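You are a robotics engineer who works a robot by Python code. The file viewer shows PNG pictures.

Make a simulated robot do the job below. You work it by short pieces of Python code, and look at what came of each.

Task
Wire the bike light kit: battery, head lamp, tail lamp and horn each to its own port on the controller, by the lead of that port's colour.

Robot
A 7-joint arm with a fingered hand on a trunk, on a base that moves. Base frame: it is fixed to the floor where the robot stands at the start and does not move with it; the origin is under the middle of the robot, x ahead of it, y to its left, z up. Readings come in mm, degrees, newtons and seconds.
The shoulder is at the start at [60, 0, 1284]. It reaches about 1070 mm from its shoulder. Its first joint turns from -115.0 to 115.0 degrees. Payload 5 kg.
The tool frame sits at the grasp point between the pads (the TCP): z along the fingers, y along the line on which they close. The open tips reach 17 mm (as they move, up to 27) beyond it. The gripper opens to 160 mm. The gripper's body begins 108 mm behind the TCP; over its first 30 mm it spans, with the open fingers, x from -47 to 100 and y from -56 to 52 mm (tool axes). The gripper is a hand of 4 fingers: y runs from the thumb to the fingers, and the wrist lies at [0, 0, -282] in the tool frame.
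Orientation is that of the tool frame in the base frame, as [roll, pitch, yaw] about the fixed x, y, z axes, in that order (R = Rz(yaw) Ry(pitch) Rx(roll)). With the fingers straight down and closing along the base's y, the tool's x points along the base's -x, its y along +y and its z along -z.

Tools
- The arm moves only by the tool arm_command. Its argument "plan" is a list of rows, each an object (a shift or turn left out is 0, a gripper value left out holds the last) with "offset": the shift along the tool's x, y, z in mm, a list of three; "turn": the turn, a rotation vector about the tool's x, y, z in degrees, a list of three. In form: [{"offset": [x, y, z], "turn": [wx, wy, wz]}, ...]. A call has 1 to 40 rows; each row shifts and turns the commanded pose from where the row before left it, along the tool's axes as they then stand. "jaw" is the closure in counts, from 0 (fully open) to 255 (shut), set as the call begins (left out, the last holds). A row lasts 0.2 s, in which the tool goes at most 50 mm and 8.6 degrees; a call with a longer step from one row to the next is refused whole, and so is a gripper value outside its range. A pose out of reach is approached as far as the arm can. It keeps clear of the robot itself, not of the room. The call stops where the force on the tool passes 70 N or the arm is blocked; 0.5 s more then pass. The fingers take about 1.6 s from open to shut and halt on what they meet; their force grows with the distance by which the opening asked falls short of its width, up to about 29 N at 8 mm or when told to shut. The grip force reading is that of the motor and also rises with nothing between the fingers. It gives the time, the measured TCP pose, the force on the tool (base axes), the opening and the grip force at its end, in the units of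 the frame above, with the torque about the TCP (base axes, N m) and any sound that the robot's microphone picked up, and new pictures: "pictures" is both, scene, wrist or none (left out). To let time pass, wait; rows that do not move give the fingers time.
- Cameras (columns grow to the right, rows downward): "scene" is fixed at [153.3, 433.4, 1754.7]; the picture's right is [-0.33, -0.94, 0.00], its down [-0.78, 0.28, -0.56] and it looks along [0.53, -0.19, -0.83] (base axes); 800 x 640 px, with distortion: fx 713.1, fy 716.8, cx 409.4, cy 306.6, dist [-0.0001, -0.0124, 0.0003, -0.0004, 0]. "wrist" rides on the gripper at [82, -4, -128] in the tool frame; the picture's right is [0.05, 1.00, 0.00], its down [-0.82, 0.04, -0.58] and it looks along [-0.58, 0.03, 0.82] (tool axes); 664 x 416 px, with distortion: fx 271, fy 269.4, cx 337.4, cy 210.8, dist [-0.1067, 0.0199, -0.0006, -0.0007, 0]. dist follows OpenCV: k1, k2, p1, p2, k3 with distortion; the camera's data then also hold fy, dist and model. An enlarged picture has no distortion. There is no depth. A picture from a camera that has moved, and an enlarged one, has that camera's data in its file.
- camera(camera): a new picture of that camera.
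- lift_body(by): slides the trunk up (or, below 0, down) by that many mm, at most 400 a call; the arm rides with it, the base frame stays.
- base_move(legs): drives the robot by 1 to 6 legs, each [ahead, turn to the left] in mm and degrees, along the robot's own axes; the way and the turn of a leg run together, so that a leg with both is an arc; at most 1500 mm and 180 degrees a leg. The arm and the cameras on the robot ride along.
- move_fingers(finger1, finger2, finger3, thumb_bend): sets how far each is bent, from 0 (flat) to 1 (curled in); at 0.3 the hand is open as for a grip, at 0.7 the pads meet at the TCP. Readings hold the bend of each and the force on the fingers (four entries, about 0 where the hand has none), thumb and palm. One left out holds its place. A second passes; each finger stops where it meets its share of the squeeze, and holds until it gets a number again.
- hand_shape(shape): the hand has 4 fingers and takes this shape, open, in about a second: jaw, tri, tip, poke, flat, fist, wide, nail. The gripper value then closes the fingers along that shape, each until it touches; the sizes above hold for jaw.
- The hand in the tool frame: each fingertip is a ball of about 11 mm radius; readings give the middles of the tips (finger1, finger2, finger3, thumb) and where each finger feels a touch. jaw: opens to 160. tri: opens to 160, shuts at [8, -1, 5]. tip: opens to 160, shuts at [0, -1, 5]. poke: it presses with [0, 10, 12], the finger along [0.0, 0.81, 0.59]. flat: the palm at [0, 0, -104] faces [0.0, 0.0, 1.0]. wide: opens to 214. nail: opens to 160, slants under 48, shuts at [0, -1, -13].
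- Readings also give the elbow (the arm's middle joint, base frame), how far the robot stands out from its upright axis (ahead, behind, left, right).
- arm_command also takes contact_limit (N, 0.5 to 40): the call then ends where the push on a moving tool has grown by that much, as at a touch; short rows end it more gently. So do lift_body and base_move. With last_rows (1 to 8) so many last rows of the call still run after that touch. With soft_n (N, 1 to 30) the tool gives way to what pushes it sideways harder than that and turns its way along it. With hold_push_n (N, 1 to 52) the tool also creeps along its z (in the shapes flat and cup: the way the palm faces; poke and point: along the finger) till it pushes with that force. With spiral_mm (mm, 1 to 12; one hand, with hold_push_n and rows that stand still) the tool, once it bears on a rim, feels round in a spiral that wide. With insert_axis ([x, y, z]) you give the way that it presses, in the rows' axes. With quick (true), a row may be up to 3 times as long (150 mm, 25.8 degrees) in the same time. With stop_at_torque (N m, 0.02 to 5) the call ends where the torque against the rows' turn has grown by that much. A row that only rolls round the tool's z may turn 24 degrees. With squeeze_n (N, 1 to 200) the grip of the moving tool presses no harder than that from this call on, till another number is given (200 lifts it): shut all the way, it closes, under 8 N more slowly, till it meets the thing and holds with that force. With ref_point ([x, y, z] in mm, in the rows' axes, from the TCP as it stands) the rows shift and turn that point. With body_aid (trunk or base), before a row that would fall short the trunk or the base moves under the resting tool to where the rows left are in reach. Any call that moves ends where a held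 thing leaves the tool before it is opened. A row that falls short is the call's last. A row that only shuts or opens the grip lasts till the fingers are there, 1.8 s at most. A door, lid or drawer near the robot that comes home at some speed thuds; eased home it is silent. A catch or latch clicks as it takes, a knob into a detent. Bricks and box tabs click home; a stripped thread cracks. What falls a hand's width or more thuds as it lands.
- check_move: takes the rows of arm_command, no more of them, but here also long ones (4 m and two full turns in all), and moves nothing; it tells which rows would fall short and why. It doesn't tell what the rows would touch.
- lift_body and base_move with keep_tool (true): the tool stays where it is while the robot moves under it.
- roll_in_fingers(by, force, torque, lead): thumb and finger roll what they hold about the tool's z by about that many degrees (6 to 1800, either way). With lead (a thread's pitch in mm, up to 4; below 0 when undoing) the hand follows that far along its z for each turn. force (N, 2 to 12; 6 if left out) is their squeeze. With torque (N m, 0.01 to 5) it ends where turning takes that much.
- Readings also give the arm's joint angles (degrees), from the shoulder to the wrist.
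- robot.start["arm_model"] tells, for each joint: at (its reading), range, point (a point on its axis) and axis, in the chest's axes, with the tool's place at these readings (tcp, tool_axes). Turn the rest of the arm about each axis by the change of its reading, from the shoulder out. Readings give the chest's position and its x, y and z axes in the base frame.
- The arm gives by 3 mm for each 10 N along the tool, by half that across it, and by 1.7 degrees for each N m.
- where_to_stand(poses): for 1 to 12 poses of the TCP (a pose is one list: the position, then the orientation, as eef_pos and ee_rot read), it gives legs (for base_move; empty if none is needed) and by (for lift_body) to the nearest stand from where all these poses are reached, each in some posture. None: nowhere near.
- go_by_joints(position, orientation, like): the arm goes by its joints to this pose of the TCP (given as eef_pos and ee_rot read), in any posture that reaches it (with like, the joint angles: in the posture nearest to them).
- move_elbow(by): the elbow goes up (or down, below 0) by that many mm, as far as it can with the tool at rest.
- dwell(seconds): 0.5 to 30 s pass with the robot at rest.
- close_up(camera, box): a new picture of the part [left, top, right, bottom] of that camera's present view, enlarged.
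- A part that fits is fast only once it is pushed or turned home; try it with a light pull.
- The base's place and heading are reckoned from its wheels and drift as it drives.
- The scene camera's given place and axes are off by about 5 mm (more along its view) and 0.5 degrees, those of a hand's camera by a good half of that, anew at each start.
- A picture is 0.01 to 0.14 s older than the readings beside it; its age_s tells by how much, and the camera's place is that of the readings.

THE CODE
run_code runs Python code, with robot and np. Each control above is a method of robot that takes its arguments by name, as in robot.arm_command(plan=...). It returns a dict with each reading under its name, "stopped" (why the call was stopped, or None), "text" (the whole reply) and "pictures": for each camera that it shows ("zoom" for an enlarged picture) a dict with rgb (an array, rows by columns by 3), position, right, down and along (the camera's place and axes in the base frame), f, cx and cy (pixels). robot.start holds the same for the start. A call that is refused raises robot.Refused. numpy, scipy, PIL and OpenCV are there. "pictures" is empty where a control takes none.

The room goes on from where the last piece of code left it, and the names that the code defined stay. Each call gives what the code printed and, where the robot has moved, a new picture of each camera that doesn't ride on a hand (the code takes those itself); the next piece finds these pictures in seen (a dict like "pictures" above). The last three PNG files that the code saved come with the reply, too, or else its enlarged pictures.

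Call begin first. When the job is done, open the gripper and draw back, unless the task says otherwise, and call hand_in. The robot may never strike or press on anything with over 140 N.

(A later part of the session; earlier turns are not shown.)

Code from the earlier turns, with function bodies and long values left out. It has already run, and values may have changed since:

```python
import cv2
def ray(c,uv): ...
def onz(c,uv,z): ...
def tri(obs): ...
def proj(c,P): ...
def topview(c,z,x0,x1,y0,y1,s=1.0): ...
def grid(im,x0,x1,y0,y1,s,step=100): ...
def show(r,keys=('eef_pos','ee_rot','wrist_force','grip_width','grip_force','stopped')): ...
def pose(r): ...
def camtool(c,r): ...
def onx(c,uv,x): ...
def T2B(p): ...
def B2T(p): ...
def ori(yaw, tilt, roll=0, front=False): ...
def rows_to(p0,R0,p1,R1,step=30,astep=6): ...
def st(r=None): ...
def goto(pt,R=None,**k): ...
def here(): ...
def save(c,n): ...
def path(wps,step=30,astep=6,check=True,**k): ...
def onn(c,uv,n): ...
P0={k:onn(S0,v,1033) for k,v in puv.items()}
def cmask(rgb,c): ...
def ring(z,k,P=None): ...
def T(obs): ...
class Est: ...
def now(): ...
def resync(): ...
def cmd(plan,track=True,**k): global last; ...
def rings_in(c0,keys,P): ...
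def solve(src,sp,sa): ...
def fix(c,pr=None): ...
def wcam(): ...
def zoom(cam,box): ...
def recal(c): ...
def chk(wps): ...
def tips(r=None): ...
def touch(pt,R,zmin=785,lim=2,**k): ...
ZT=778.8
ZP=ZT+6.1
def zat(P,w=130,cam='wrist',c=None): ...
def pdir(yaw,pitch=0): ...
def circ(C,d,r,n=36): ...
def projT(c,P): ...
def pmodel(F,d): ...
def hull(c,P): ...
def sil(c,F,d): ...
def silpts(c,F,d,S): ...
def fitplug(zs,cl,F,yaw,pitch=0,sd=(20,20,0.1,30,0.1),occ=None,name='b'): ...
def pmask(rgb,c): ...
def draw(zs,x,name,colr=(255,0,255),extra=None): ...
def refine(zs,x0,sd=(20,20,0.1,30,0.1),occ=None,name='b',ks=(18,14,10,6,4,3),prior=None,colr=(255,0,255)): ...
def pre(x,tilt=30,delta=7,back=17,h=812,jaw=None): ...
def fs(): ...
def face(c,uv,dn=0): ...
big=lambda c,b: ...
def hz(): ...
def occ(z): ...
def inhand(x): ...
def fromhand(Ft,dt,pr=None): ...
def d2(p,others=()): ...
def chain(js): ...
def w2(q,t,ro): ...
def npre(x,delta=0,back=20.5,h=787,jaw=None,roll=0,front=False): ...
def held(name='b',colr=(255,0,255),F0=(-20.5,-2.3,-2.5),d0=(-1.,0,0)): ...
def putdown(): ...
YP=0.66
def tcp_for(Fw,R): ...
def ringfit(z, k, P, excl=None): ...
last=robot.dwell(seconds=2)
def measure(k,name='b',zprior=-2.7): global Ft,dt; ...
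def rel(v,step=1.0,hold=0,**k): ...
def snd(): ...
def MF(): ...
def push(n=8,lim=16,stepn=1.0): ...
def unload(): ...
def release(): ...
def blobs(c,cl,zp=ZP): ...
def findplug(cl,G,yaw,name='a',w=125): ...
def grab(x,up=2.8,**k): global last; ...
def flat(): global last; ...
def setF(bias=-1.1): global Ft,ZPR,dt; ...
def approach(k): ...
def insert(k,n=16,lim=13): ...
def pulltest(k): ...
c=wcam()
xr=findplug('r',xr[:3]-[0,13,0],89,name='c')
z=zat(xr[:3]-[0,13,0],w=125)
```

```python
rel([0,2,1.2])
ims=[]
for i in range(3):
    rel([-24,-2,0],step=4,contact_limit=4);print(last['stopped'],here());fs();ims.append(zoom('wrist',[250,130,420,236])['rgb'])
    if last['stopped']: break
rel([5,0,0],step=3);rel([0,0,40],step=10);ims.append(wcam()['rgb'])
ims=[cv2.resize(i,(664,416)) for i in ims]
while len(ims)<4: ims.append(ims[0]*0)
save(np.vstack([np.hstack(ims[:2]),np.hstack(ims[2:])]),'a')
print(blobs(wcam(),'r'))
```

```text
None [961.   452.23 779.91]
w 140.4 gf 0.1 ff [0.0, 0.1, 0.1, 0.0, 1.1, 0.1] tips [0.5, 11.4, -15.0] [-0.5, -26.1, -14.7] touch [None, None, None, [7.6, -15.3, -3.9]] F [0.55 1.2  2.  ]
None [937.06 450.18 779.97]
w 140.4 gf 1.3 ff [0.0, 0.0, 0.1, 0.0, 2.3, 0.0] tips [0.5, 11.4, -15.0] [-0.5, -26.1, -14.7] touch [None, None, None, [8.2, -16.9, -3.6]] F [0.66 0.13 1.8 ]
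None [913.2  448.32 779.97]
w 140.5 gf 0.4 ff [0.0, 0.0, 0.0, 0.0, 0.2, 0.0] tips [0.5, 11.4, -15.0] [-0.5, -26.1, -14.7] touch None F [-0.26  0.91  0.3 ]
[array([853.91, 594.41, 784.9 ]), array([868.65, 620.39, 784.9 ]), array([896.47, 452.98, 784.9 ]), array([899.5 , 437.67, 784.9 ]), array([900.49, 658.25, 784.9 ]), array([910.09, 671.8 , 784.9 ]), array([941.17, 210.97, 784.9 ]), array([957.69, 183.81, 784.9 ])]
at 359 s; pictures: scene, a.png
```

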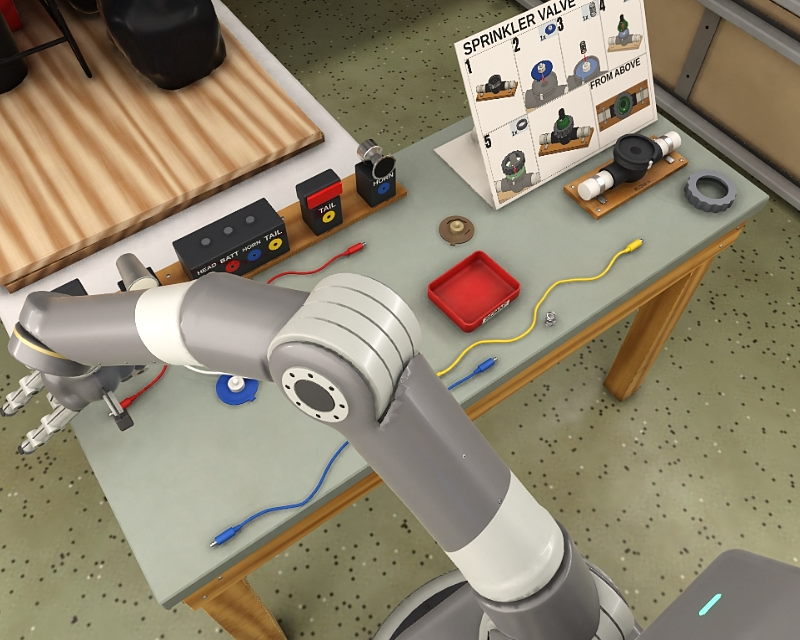

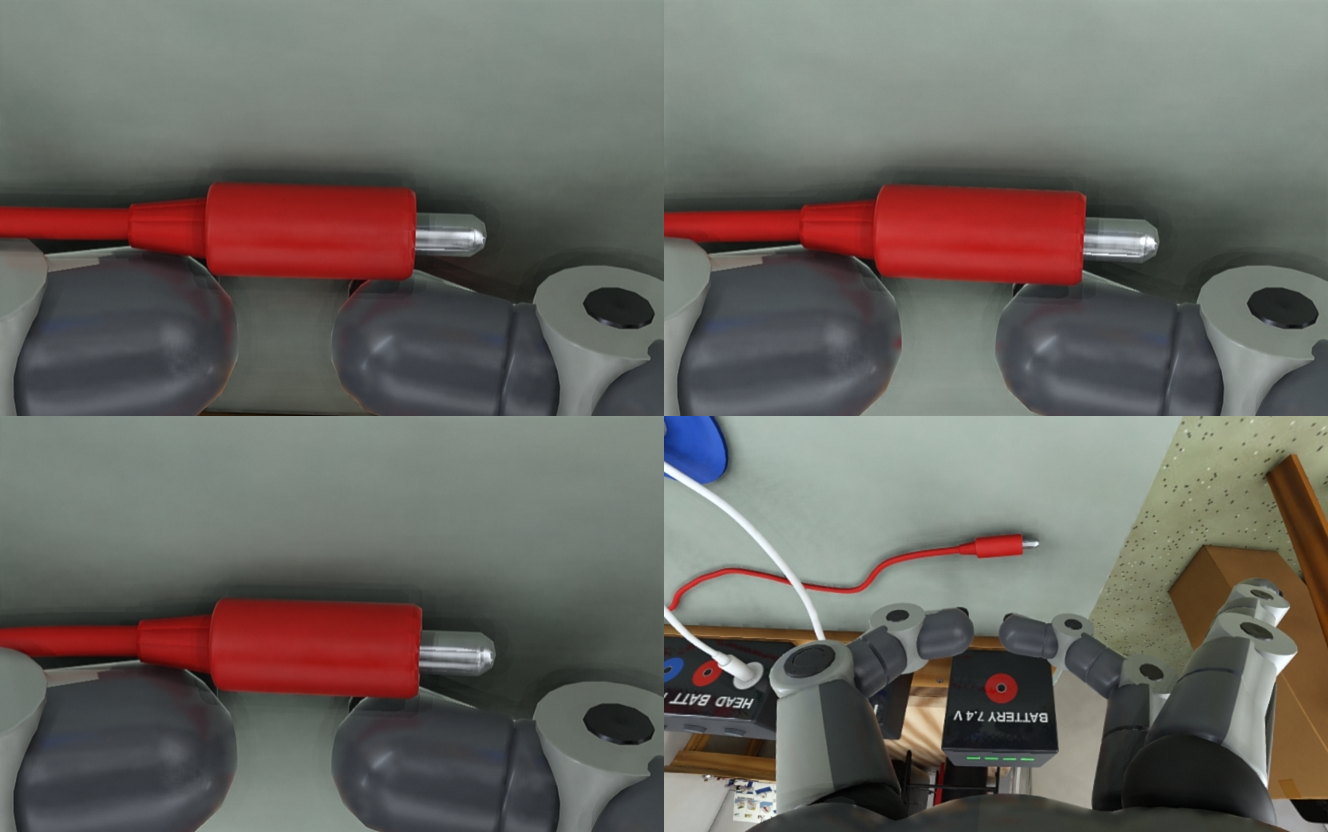

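```python
goto([880,445,900],ori(0,10),jaw=216)
W=[([880,445,900],ori(50,0)),([893,444,880],ori(95,0)),([895,444,815],None)]
print(chk(W[:2]+[([895,444,779],ori(100,0))]))
path(W,step=15);st();print(last['shape'],last['fingertips'])
xr=findplug('r',[897,450,ZP],97)
```

```text
every row is in reach
t 365.0 T [895.43 444.38 815.1 ] rot [179.9, 0.0, -69.1] F [-0.81 -0.29  0.2 ] w 23.0 gf 0.0 J [-3.5, 49.4, 38.2, 69.6, -54.2, 84.0, -167.7] stop None
nail [[28.9, 125.1, -15.1], [0.5, 23.1, -12.0], [-29.8, 125.4, -14.7], [-0.6, -25.5, -14.4]]
plug front [892.97 461.75 784.88] yaw 99.7 pitch 0.0 med err 0.78 n 112
refined front [893.01 461.73 784.89] yaw 99.6 pitch 0.0 med err 0.47 n 112
at 365 s; pictures: scene, a.png
```

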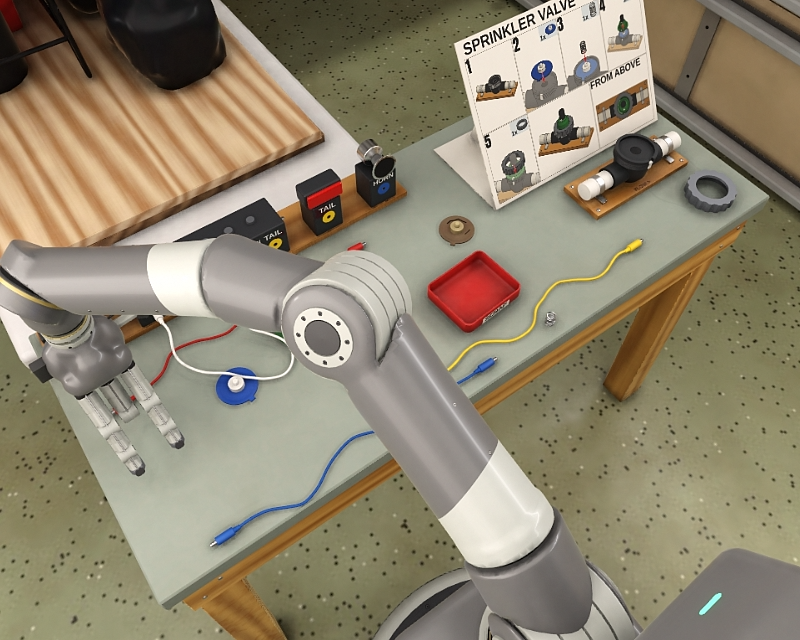

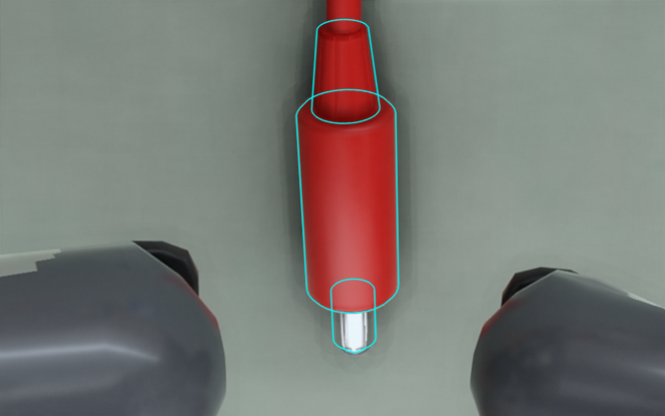

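```python
grab(xr,back=20.5,delta=-5,up=2.0);Ft,dt=held(colr=(0,255,255));setF()
```

```text
down [895.3  440.26 778.5 ] [None, [-0.7, 17.6, -1.3], None, None]
shut [892.8 441.7 784.2]
w 3.5 gf 4.9 ff [2.9, 3.8, 3.3, 0.1, 3.6, 0.0] tips [-0.4, 10.5, -11.8] [0.8, -16.6, -13.3] touch [[30.0, 108.8, 5.7], [-2.0, 2.8, -6.9], [-30.0, 109.1, 6.1], [1.1, -7.0, -8.1]] F [-3.08  0.14  6.9 ]
w 2.9 gf 9.0 ff [0.0, 5.8, 0.1, 0.0, 5.7, 0.1] tips [-0.4, 10.5, -11.8] [0.8, -16.6, -13.3] touch [None, [-1.0, 3.0, -6.0], None, [1.5, -7.2, -8.0]] F [-0.04 -0.51  0.4 ]
w 125.2 gf 14.6 ff [0.1, 14.7, 0.1, 0.1, 14.6, 0.0] tips [-0.5, 11.0, -11.4] [0.3, -15.0, -14.5] touch [None, [0.7, 2.6, -3.8], None, [2.2, -7.0, -4.9]] F [ 0.23 -0.27 -0.1 ]
[[29.7, 122.1, -12.6], [-0.5, 11.0, -11.4], [-30.8, 127.0, -17.4], [0.3, -15.0, -14.5]]
refined front [893.94 463.1  797.71] yaw 95.2 pitch 2.2 med err 0.59 n 39
in hand [-21.5   -1.4   -1.05] [-0.999, 0.004, -0.039]
Ft [-20.59  -1.41  -2.15]
at 380 s; pictures: scene, b.png
```

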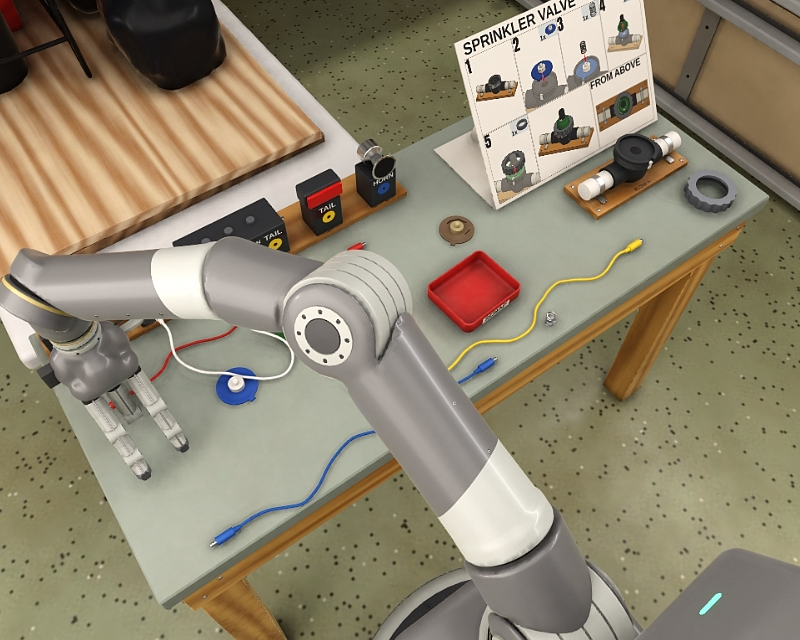

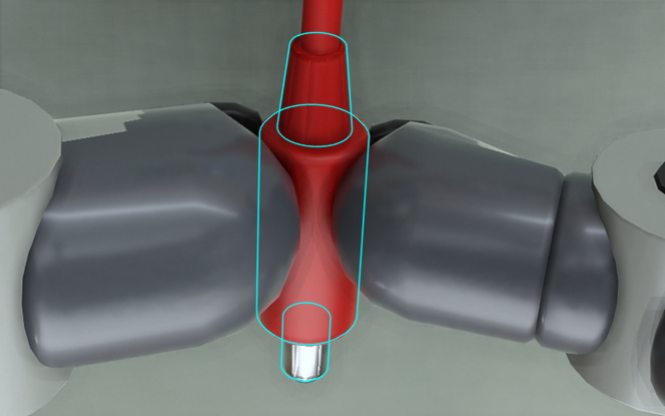

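```python
R=ori(YP,0,5);P0['bat']=np.array([1001.1,454.5,827.3])
path([([895,445,845],None),([905,452,845],ori(45,0,2)),([925,456,838],R),(tcp_for(P0['bat']+[-38,0,0],R),R)],step=10,astep=4);st();fs()
save(wcam(),'c')
print(approach('bat'))
```

```text
t 387.0 T [941.64 454.9  825.4 ] rot [175.0, 0.6, -163.6] F [-0.29 -0.65  0.1 ] w 125.2 gf 15.5 J [-10.8, 51.5, 23.5, 57.7, -39.0, 84.2, -84.7] stop None
   >> touch: [-, [-0.1, 3.0, -4.0], -, [0.6, -6.7, -3.9]]
w 125.2 gf 15.5 ff [0.0, 15.3, 0.1, 0.1, 15.2, 0.0] tips [-0.5, 11.0, -11.4] [0.3, -15.0, -14.5] touch [None, [-0.1, 3.0, -4.0], None, [0.6, -6.7, -3.9]] F [-0.29 -0.65  0.1 ]
refined front [962.16 453.51 827.52] yaw 0.7 pitch 0.7 med err 0.79 n 39
in hand [-20.44  -1.43  -2.15] [-1.0, 0.002, -0.002] plug yaw,pitch [0.73 0.74]
ring [999.83 453.7  827.81] rad 12.71 n 120 e 0.02 gap 28.8 err [ 0.   -0.24  0.06]
refined front [979.57 453.46 826.7 ] yaw 0.7 pitch 0.9 med err 0.82 n 39
in hand [-20.56  -1.41  -2.15] [-1.0, 0.003, -0.005] plug yaw,pitch [0.73 0.91]
ring [1001.21  453.26  827.34] rad 12.59 n 112 e 0.02 gap 12.6 err [ 0.01 -0.47  0.57]
refined front [989.5  454.01 828.6 ] yaw 0.7 pitch 1.1 med err 0.81 n 39
in hand [-20.58  -1.42  -2.15] [-1.0, 0.003, -0.008] plug yaw,pitch [0.72 1.07]
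ring [1000.5   454.36  828.08] rad 12.67 n 77 e 0.01 gap 2.0 err [-0.    0.22 -0.72]
w 125.2 gf 15.2 ff [0.0, 15.3, 0.1, 0.1, 15.2, 0.0] tips [-0.5, 11.0, -11.4] [0.3, -15.0, -14.5] touch [None, [0.3, 3.3, -4.2], None, [0.8, -6.0, -4.1]] F [-0.18 -0.99  0.6 ]
refined front [988.72 453.72 827.98] yaw 0.7 pitch 1.2 med err 0.80 n 39
in hand [-20.59  -1.42  -2.15] [-1.0, 0.003, -0.011] plug yaw,pitch [0.71 1.23]
ring [999.93 454.17 828.21] rad 12.73 n 84 e 0.01 gap 2.3 err [-0.    0.31 -0.01]
(np.float64(2.253419159387403), array([-0.  ,  0.31, -0.01]))
at 391 s; pictures: scene, c.png, a.png
```

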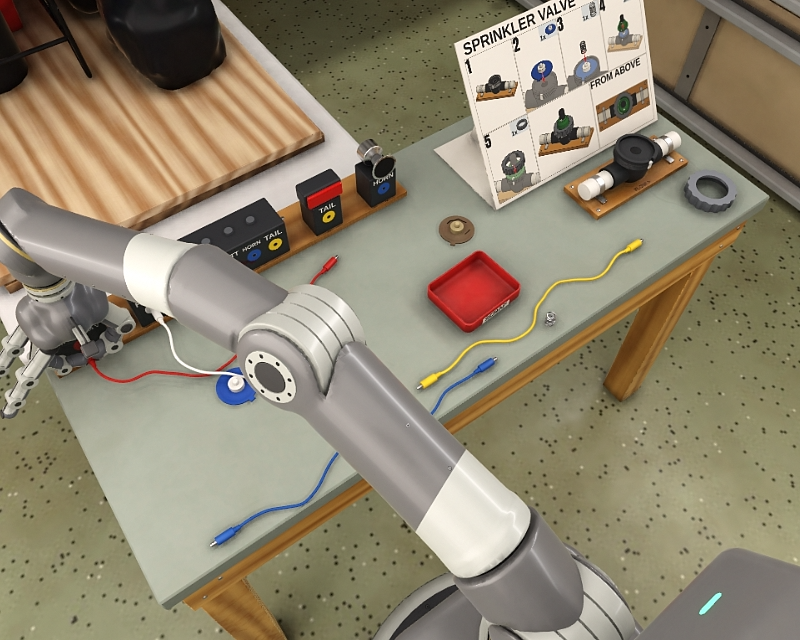

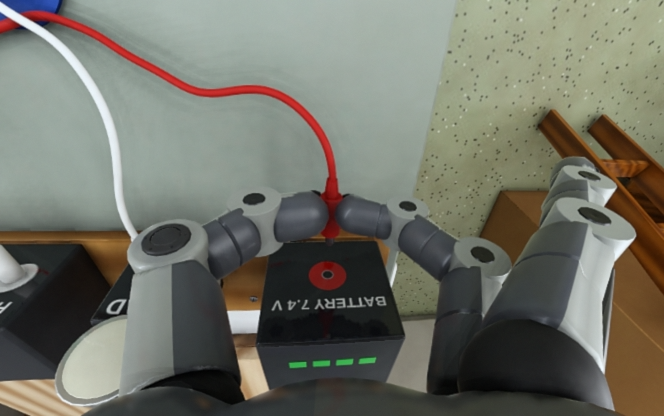

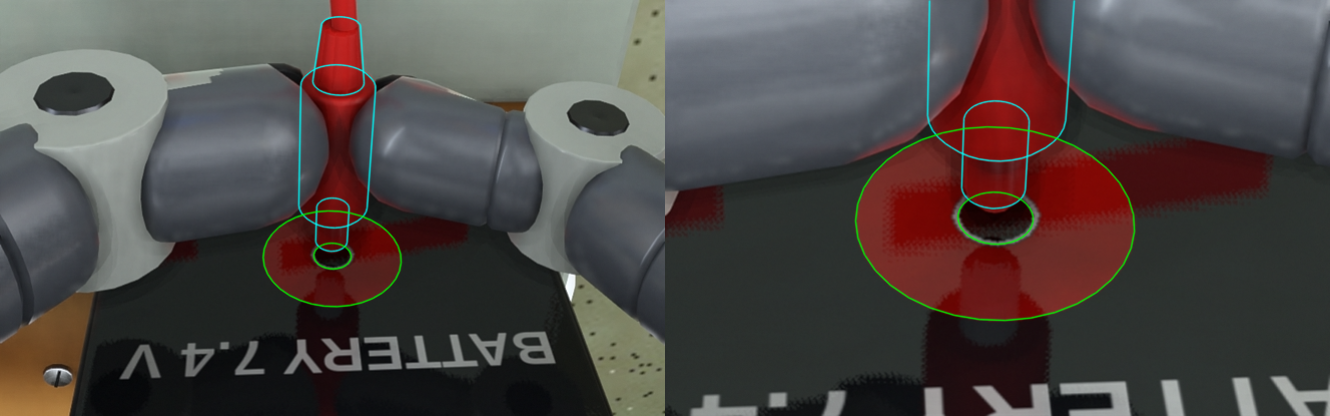

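```python
ok,g=insert('bat');print(ok,g)
if ok:
    print(pulltest('bat'));release()
    path([([880,400,930],ori(0,5)),([880,120,930],ori(0,5))]);st()
    c=wcam();save(c,'a');print(blobs(c,'r'))
```

```text
0 [969.95 455.41 824.4 ] F [-0.02 -0.11 -0.59] [0.1, 15.3, 0.0, 0.1, 15.2, 0.0] []
1 [971.92 455.79 824.  ] F [-0.05 -0.17 -0.19] [0.0, 15.3, 0.0, 0.0, 15.3, 0.0] []
2 [972.72 455.66 824.5 ] F [-1.04 -0.04 -1.34] [0.0, 16.0, 0.0, 0.0, 15.5, 0.0] []
3 [975.87 455.4  824.7 ] F [-3.42 -0.74 -1.82] [0.0, 15.8, 0.0, 0.0, 15.7, 0.1] []
4 [976.31 454.75 825.3 ] F [-4.16 -2.06 -1.39] [0.1, 15.5, 0.0, 0.0, 16.7, 0.1] []
5 [976.42 454.41 825.6 ] F [-4.88 -0.06 -2.32] [0.0, 15.9, 0.0, 0.0, 15.8, 0.1] []
6 [976.32 455.89 824.2 ] F [-6.54 -1.82 -1.49] [0.1, 15.5, 0.1, 0.0, 16.6, 0.0] []
7 [977.46 455.88 825.3 ] F [-8.41 -1.55  0.08] [0.1, 15.4, 0.1, 0.1, 16.6, 0.0] []
8 [979.62 455.06 823.  ] F [-8.87 -0.75  0.72] [0.0, 15.9, 0.0, 0.0, 16.4, 0.1] []
9 [979.69 454.94 823.2 ] F [-7.69 -0.05  0.16] [0.0, 16.3, 0.0, 0.1, 16.1, 0.0] []
10 [981.81 456.21 824.4 ] F [-7.86 -0.62 -0.48] [0.1, 16.2, 0.0, 0.0, 16.4, 0.0] ['heard: snap']
11 [982.2 456.1 824.5] F [-9.6   0.05 -0.57] [0.0, 16.5, 0.0, 0.0, 16.3, 0.0] []
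12 [982.22 456.2  824.5 ] F [-12.18  -1.17  -0.88] [0.0, 16.3, 0.1, 0.0, 17.1, 0.0] []
13 [982.91 455.69 825.  ] F [-15.19  -0.96  -0.8 ] [0.0, 16.1, 0.0, 0.1, 17.6, 0.0] []
refined front [1002.9   454.16  826.23] yaw 0.5 pitch 1.1 med err 0.60 n 42
in hand [-19.24  -1.61  -2.15] [-1.0, 0.0, -0.012] plug yaw,pitch [0.45 1.07]
ring [1001.09  453.9   828.09] rad 12.60 n 25 e 0.02 gap -10.1 err [ 0.   -0.11  0.8 ]
w 125.3 gf 16.7 ff [0.0, 16.1, 0.0, 0.1, 17.6, 0.0] tips [-0.5, 11.0, -11.4] [-0.5, -15.9, -13.0] touch [None, [-1.2, 4.0, -4.3], None, [-1.6, -6.8, -5.0]] F [-15.71  -1.17  -0.6 ]
True -10.06392136066781
unloaded [-0.58  0.23  0.48]
pull [2.13 1.78 0.29] []
pull [3.56 2.03 0.37] []
refined front [1001.74  453.42  825.83] yaw 0.6 pitch 1.3 med err 0.47 n 40
in hand [-19.88  -1.26  -2.15] [-1.0, 0.001, -0.01] plug yaw,pitch [0.6  1.27]
ring [1000.63  453.42  826.99] rad 12.66 n 33 e 0.01 gap -9.8 err [-0.    0.06  0.62]
unloaded [-4.72 -0.77  0.56]
-9.806838399232813
w 22.4 gf 0.1 ff [0.1, 0.0, 0.0, 0.0, 0.0, 0.0] tips [0.5, 21.7, -11.1] [0.0, -23.8, -14.1] touch None F [ 0.7  -0.09  0.4 ]
None None
t 425.5 T [879.08 120.7  929.9 ] rot [179.7, 4.7, -164.5] F [-0.27 -0.23 -0.8 ] w 22.6 gf 0.0 J [19.8, 24.4, 20.8, 86.2, -30.9, 78.3, -109.8] stop None
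[array([942.13,  58.65, 784.9 ]), array([915.72, 542.17, 784.9 ]), array([943.83, 569.43, 784.9 ])]
at 425 s; pictures: scene, b.png, a.png
```

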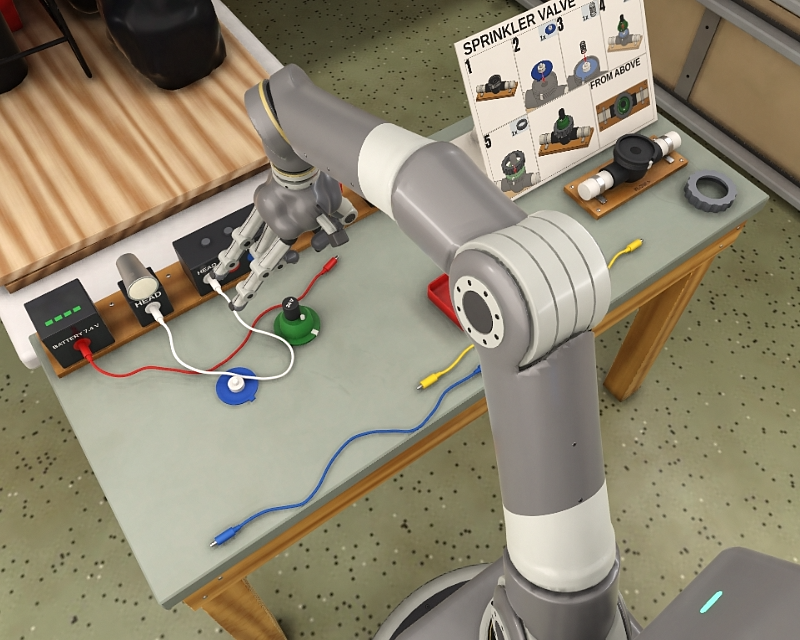

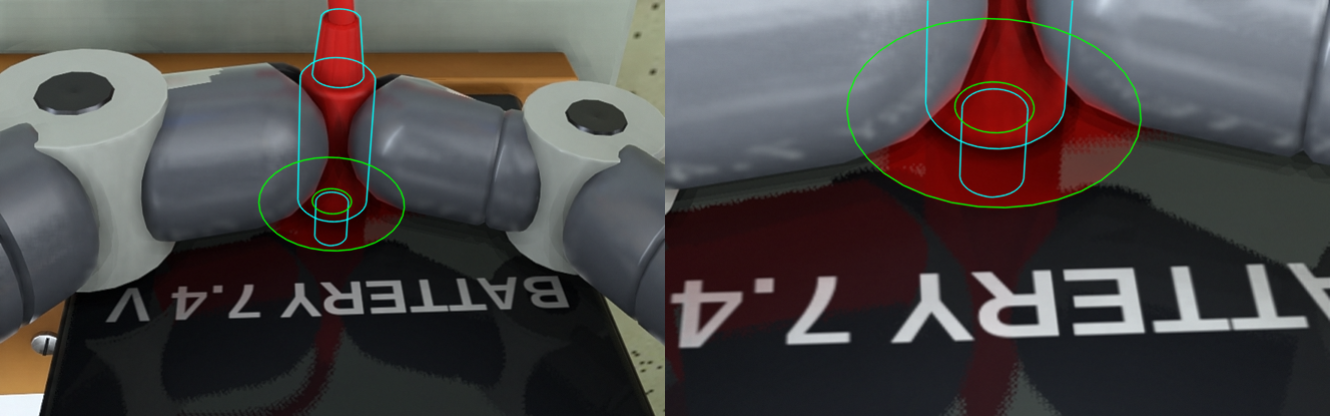

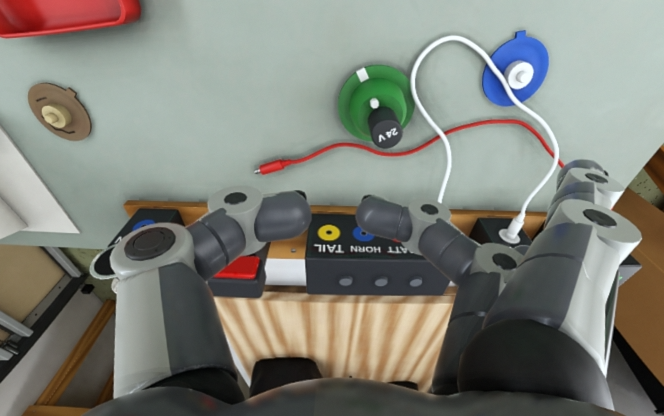

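```python
xr2=findplug('r',[942,58,ZP],-70,name='c')
Rf=ori(0,20,-6,front=True)
W=[([860,80,930],ori(-60,0)),([860,60,930],ori(-120,0)),([880,55,920],ori(-180,0)),([940,55,880],Rf)]
print(chk(W+[([968,55,781],Rf),([875,55,781],Rf)]))
path(W,jaw=240);flat();st();print(last['fingertips'])
save(wcam(),'a')
```

```text
plug front [949.38  40.32 784.9 ] yaw -70.0 pitch 0.0 med err 0.47 n 74
refined front [949.48  40.25 784.89] yaw -69.8 pitch 0.0 med err 0.48 n 74
every row is in reach
t 435.5 T [939.41  56.24 882.4 ] rot [173.6, -19.7, 17.8] F [ 0.58 -0.16  0.5 ] w 132.5 gf 0.1 J [-0.8, 25.6, -11.4, 93.5, -9.0, 47.6, 65.9] stop None
[[30.6, 126.8, -17.4], [-0.5, 15.0, -12.6], [-29.7, 125.4, -15.8], [0.3, -17.0, -13.0]]
at 436 s; pictures: scene, c.png, a.png
```

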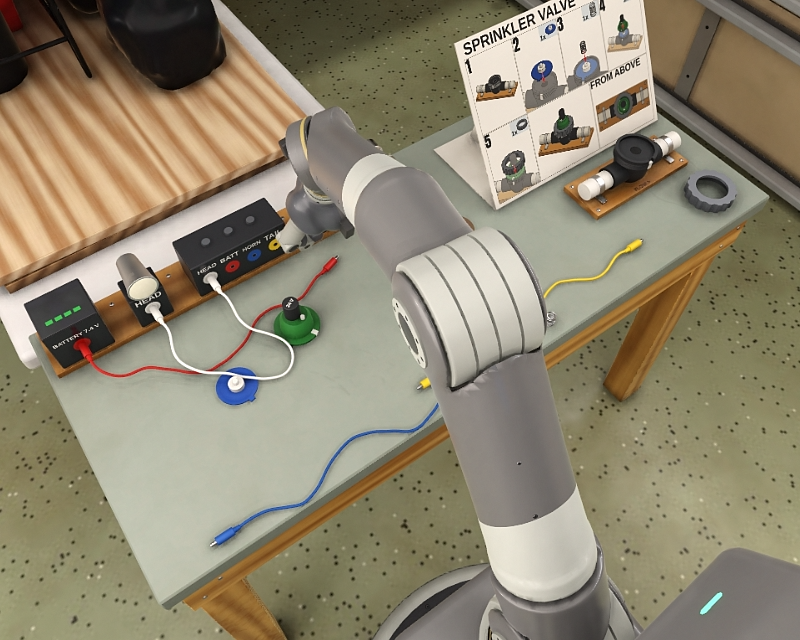

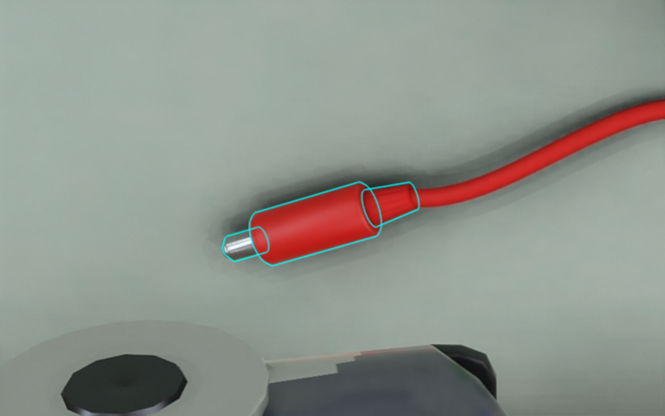

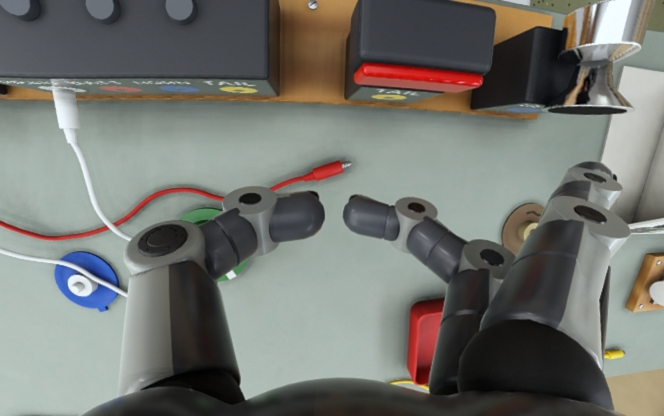

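```python
Rf=ori(-3,20,-6,front=True)
goto([972,55,850],Rf,step=10)
goto([972,55,795],step=5,contact_limit=3);print(last['stopped'],last.get('touch'));assert not last['stopped']
goto([972,55,777],step=1.5,contact_limit=2);st();fs()
rel([0,0,1.5])
ims=[zoom('wrist',[250,140,420,246])['rgb']]
for i in range(3):
    rel([-25,1,0],step=4,contact_limit=4);print(last['stopped'],here());fs();ims.append(zoom('wrist',[250,140,420,246])['rgb'])
    if last['stopped']: break
ims=[cv2.resize(i,(664,416)) for i in ims]
while len(ims)<4: ims.append(ims[0]*0)
save(np.vstack([np.hstack(ims[:2]),np.hstack(ims[2:])]),'a');save(wcam(),'b')
```

```text
None None
t 442.3 T [972.71  54.2  782.6 ] rot [173.5, -19.8, 14.8] F [ 0.59 -0.48  0.2 ] w 132.4 gf 0.9 J [-1.3, 37.1, -11.8, 90.9, -4.9, 37.5, 72.3] stop stopped in row 10: the force on the tool changed by as much as was asked; the commanded pose now lies on the row's line, as far along as the tool got
   >> touch: [-, -, -, [-8.0, -19.1, -2.4]]
   >> stopped in row 10: the force on the tool changed by as much as was asked; the commanded pose now lies on the row's line, as far along as the tool got
w 132.4 gf 0.9 ff [0.0, 0.0, 0.0, 0.0, 0.5, 0.0] tips [-0.5, 15.0, -12.6] [0.3, -17.0, -13.0] touch [None, None, None, [-8.0, -19.1, -2.4]] F [ 0.59 -0.48  0.2 ]
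None [947.01  55.86 784.07]
w 132.5 gf 0.1 ff [0.1, 0.1, 0.0, 0.1, 0.0, 0.0] tips [-0.5, 15.0, -12.6] [0.3, -17.0, -13.0] touch None F [-0.09 -0.7   0.  ]
None [921.44  56.59 783.77]
w 132.5 gf 0.0 ff [0.1, 0.1, 0.1, 0.0, 0.1, 0.1] tips [-0.5, 15.0, -12.6] [0.3, -17.0, -13.0] touch None F [ 0.17 -0.15  0.5 ]
None [896.55  57.46 783.92]
w 132.5 gf 0.0 ff [0.0, 0.1, 0.0, 0.0, 0.0, 0.1] tips [-0.5, 15.0, -12.6] [0.3, -17.0, -13.0] touch None F [ 0.43 -0.33 -0.4 ]
at 449 s; pictures: scene, a.png, b.png
```

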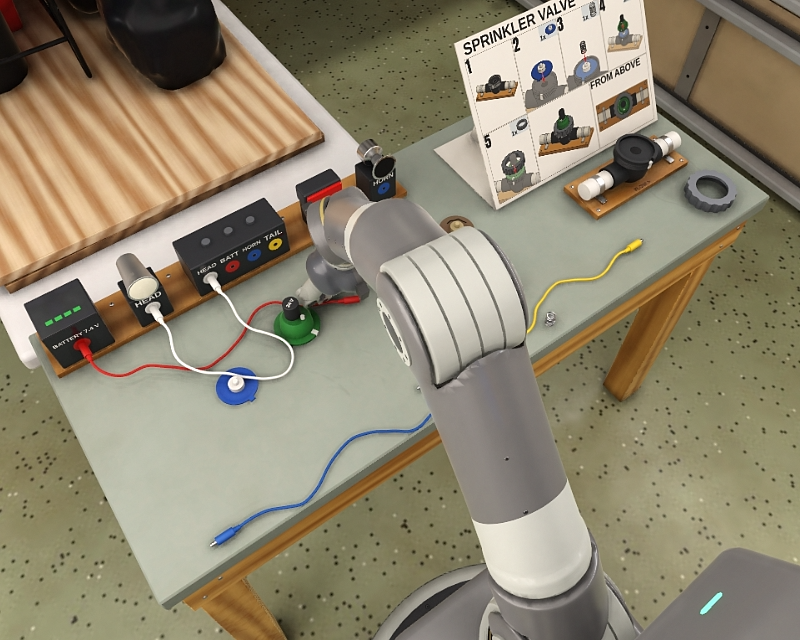

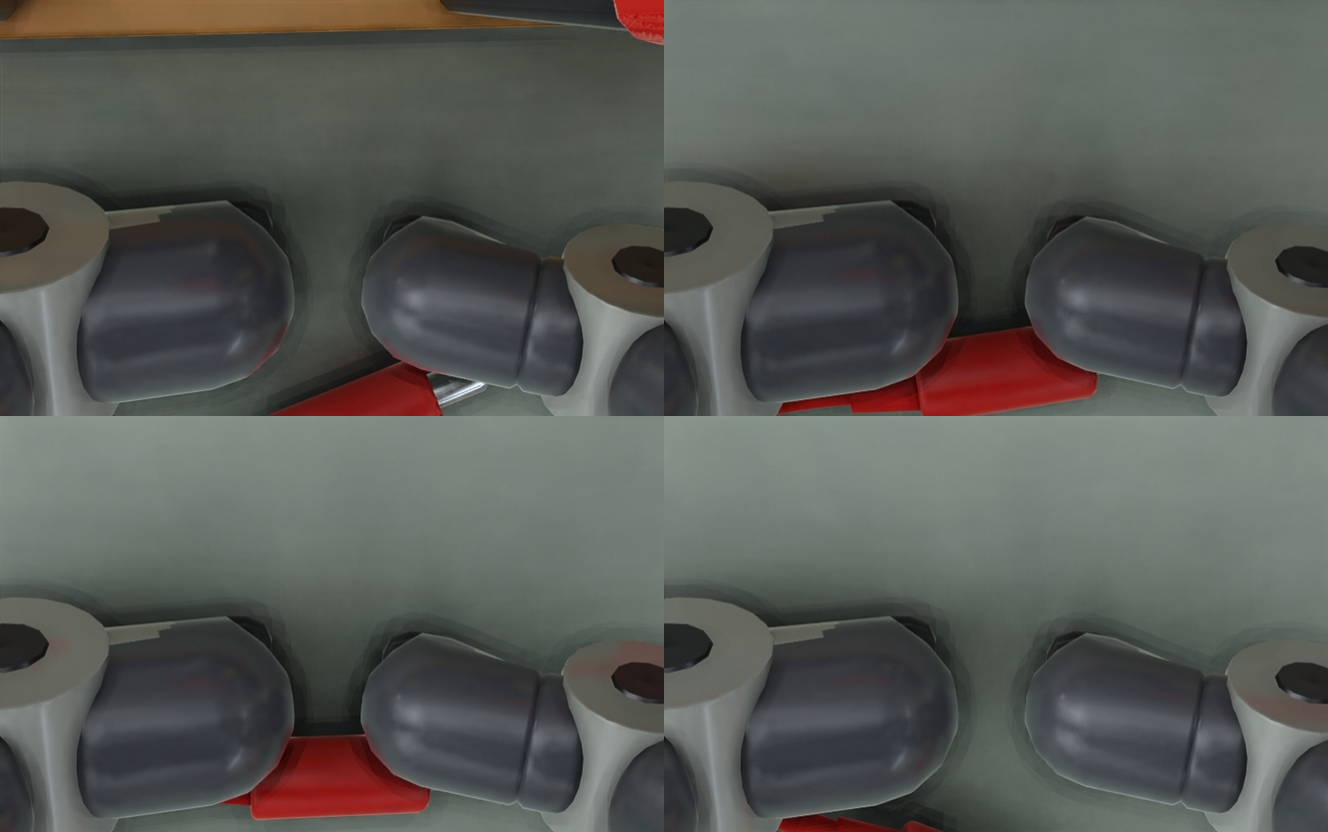

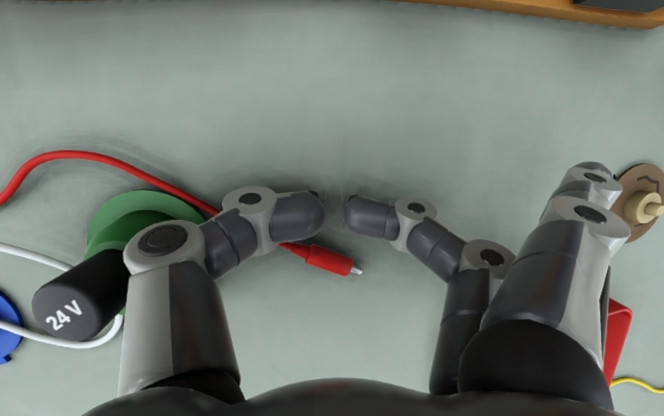

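```python
c=wcam();G=B2T(onz(c,(330,260),ZP));print(G)
rel([5,-5,30],step=8,contact_limit=4);assert not last['stopped']
goto([880,50,900],Rf)
path([([860,55,910],ori(-180,0)),([860,58,900],ori(-120,0))],jaw=216)
goto([G[0]+2,G[1]+6,820],step=10,contact_limit=3);st()
xr2=findplug('r',G,-112);save(wcam(),'b')
```

```text
[861.67  59.67 784.9 ]
t 458.4 T [862.96  65.2  819.5 ] rot [-179.8, -0.1, 76.0] F [-0.4 -0.3  0. ] w 24.0 gf 0.1 J [7.8, 31.0, -2.4, 91.2, -17.0, 68.0, 0.5] stop None
plug front [860.61  47.31 784.87] yaw -119.2 pitch -0.0 med err 1.05 n 110
refined front [860.75  47.23 784.86] yaw -118.9 pitch -0.0 med err 0.47 n 110
at 458 s; pictures: scene, a.png, b.png
```

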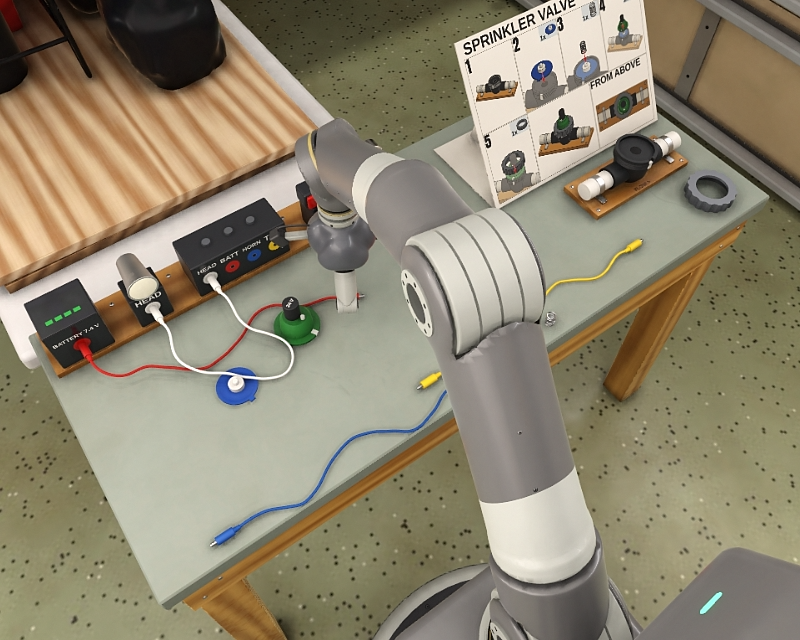

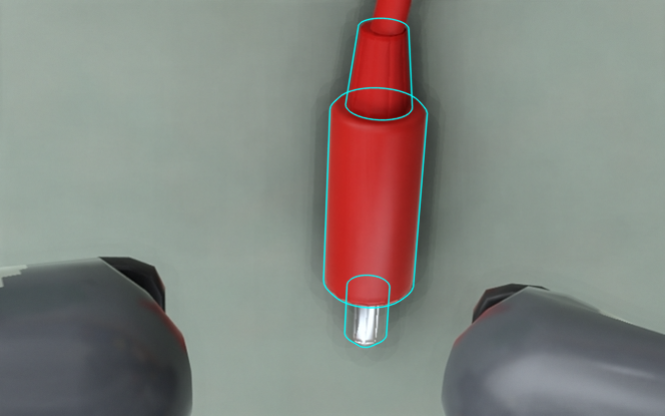

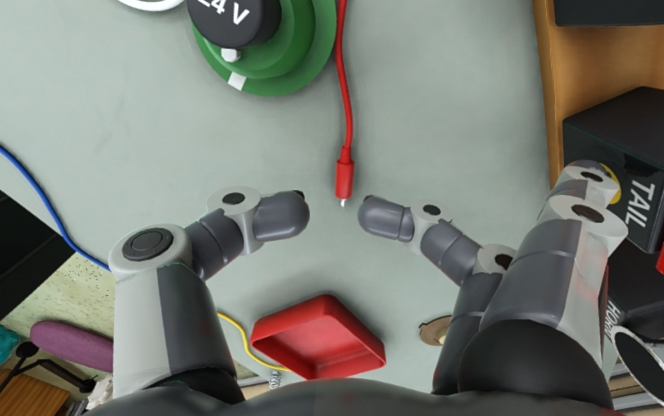

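```python
grab(xr2,back=20.5,delta=-10,up=2.0);Ft,dt=held(colr=(0,255,255));setF()
```

```text
down [872.12  64.16 779.5 ] [None, [0.4, 18.9, -1.7], None, None]
shut [874.42  61.64 783.3 ]
w 3.9 gf 5.0 ff [3.5, 3.7, 3.7, 0.0, 3.9, 0.0] tips [-0.2, 10.0, -11.7] [-0.1, -17.0, -14.1] touch [[29.6, 108.1, 6.6], [-1.1, 3.5, -3.8], [-30.4, 107.7, 6.0], [1.4, -8.0, -5.2]] F [ 3.64 -1.45  6.8 ]
w 3.2 gf 9.4 ff [0.0, 7.8, 0.1, 0.0, 7.7, 0.0] tips [-0.2, 10.0, -11.7] [-0.1, -17.0, -14.1] touch [None, [-1.0, 2.8, -2.4], None, [-0.5, -7.9, -4.0]] F [-0.05 -0.19  0.6 ]
w 126.7 gf 13.9 ff [0.0, 14.1, 0.1, 0.0, 13.8, 0.0] tips [0.5, 10.2, -11.1] [0.4, -16.7, -12.6] touch [None, [-1.0, 2.4, -2.4], None, [0.1, -8.3, -2.4]] F [0.12 0.07 1.  ]
[[30.6, 122.7, -13.0], [0.5, 10.2, -11.1], [-30.1, 126.2, -15.1], [0.4, -16.7, -12.6]]
refined front [856.77  47.61 796.17] yaw -128.5 pitch 0.6 med err 0.68 n 39
in hand [-22.62  -2.09   0.24] [-1.0, 0.005, -0.011]
Ft [-21.71  -2.09  -0.86]
at 474 s; pictures: scene, b.png
```

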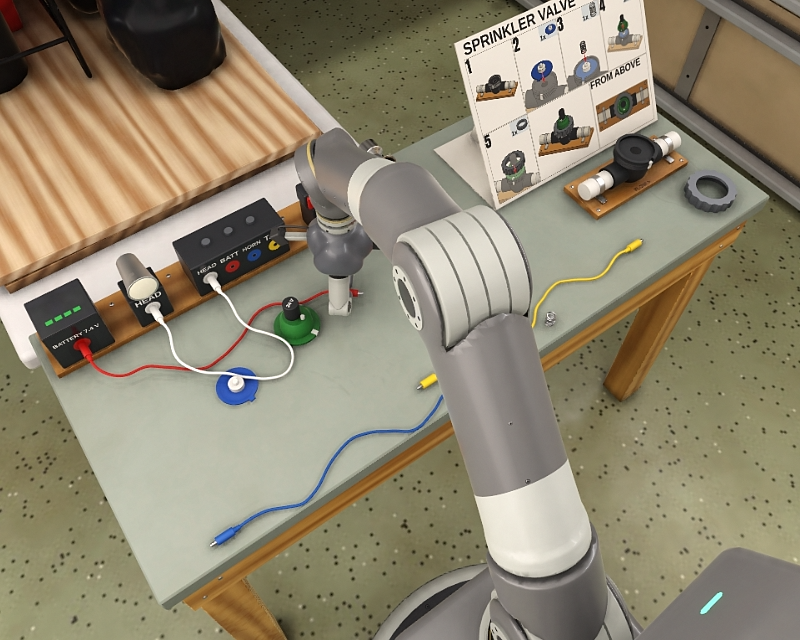

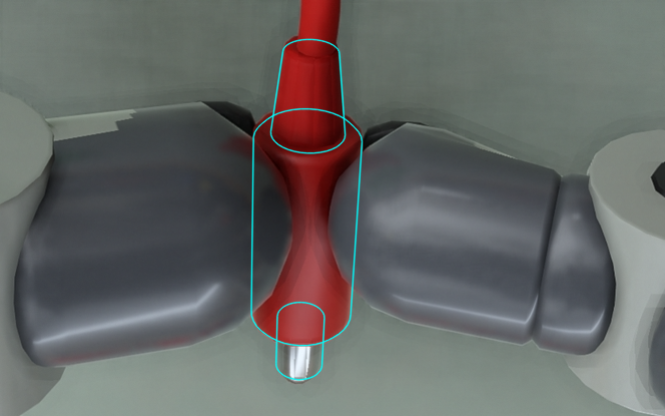

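```python
R=ori(YP,0,33)
W=[([865,68,830],None),([885,85,915],None),([905,130,918],ori(-60,0,10)),([925,195,905],R),(tcp_for(P0['cB']+[-40,0,0],R),R)]
print(chk(W+[(tcp_for(P0['cB'],R),R)]))
path(W[:4],step=12,astep=4);st();fs()
path(W[4:],step=8,astep=3,contact_limit=4);st();fs()
save(wcam(),'c')
print(approach('cB'))
```

```text
Traceback (most recent call last):
  File "code53", line 4, in <module>
    print(chk(W+[(tcp_for(P0['cB'],R),R)]))
          ~~~^^^^^^^^^^^^^^^^^^^^^^^^^^^^^
  File "code14", line 24, in chk
    p1=T2B(pt);rows+=rows_to(p,R,p1,R1,150,25);p,R=p1,R1
                     ~~~~~~~^^^^^^^^^^^^^^^^^^
  File "code8", line 17, in rows_to
    rv=Rot.from_matrix(R0.T@R1).as_rotvec()
                       ~~~~^~~
ValueError: matmul: Input operand 1 does not have enough dimensions (has 0, gufunc core with signature (n?,k),(k,m?)->(n?,m?) requires 1)
at 474 s; pictures: none, as the robot has not moved
```

```python
def chk(wps):
    p,R=now();rows=[]
    for pt,R1 in wps:
        R1=R if R1 is None else R1
        p1=T2B(pt);rows+=rows_to(p,R,p1,R1,150,25);p,R=p1,R1
    return robot.check_move(plan=rows)['text'].split('\nfingertips')[0]
print(chk(W+[(tcp_for(P0['cB'],R),R)]))
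path(W[:4],step=12,astep=4);st();fs()
path(W[4:],step=8,astep=3,contact_limit=4);st();fs()
save(wcam(),'c')
print(approach('cB'))
```

```text
every row is in reach
t 484.0 T [924.29 194.17 903.5 ] rot [146.5, -0.5, -163.8] F [-1.51 -0.2   0.6 ] w 126.7 gf 14.6 J [30.5, 42.4, 32.9, 72.4, -13.5, 87.7, -123.9] stop None
   >> touch: [-, [0.2, 2.7, -2.5], -, [0.0, -8.2, -4.2]]
w 126.7 gf 14.6 ff [0.1, 14.2, 0.0, 0.1, 14.7, 0.0] tips [0.5, 10.2, -11.1] [0.4, -16.7, -12.6] touch [None, [0.2, 2.7, -2.5], None, [0.0, -8.2, -4.2]] F [-1.51 -0.2   0.6 ]
t 487.7 T [942.94 200.95 826.6 ] rot [146.9, -0.2, -163.8] F [ 0.14 -1.7  -0.4 ] w 126.7 gf 14.6 J [28.5, 49.2, 31.8, 72.4, -12.4, 79.4, -122.7] stop None
   >> touch: [-, [0.0, 3.6, -2.3], -, [-0.4, -7.9, -3.8]]
w 126.7 gf 14.6 ff [0.0, 14.3, 0.1, 0.0, 14.8, 0.0] tips [0.5, 10.2, -11.1] [0.4, -16.7, -12.6] touch [None, [0.0, 3.6, -2.3], None, [-0.4, -7.9, -3.8]] F [ 0.14 -1.7  -0.4 ]
refined front [964.99 199.02 825.93] yaw 0.7 pitch -0.1 med err 0.56 n 40
in hand [-21.86  -2.07  -0.86] [-1.0, 0.005, 0.002] plug yaw,pitch [ 0.69 -0.13]
ring [1003.8   200.05  827.53] rad 12.62 n 111 e 0.03 gap 30.0 err [-0.01  0.7   1.44]
refined front [982.11 199.58 826.22] yaw 0.9 pitch -0.3 med err 0.53 n 41
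in hand [-21.88  -2.11  -0.86] [-1.0, 0.004, 0.001] plug yaw,pitch [ 0.9  -0.32]
ring [1004.1   198.8   827.29] rad 12.60 n 120 e 0.05 gap 13.2 err [ 0.01 -0.94  0.93]
refined front [994.21 198.92 828.44] yaw 0.8 pitch -0.2 med err 0.49 n 38
in hand [-21.9   -2.15  -0.86] [-1.0, 0.002, -0.0] plug yaw,pitch [ 0.8  -0.21]
ring [1004.25  198.93  827.89] rad 12.58 n 85 e 0.02 gap 1.2 err [ 0.   -0.01 -0.7 ]
w 126.7 gf 14.8 ff [0.0, 14.2, 0.1, 0.0, 14.9, 0.0] tips [0.5, 10.2, -11.1] [0.4, -16.7, -12.6] touch [None, [0.4, 3.3, -2.9], None, [-0.4, -7.9, -4.0]] F [ 0.25 -0.59  0.  ]
refined front [994.29 199.03 828.29] yaw 0.9 pitch -0.0 med err 0.55 n 37
in hand [-21.86  -2.14  -0.86] [-1.0, 0.003, -0.001] plug yaw,pitch [ 0.88 -0.05]
ring [1004.23  198.97  827.93] rad 12.58 n 85 e 0.02 gap 1.1 err [ 0.   -0.09 -0.54]
(np.float64(1.1121416807235223), array([ 0.  , -0.09, -0.54]))
at 492 s; pictures: scene, c.png, a.png
```

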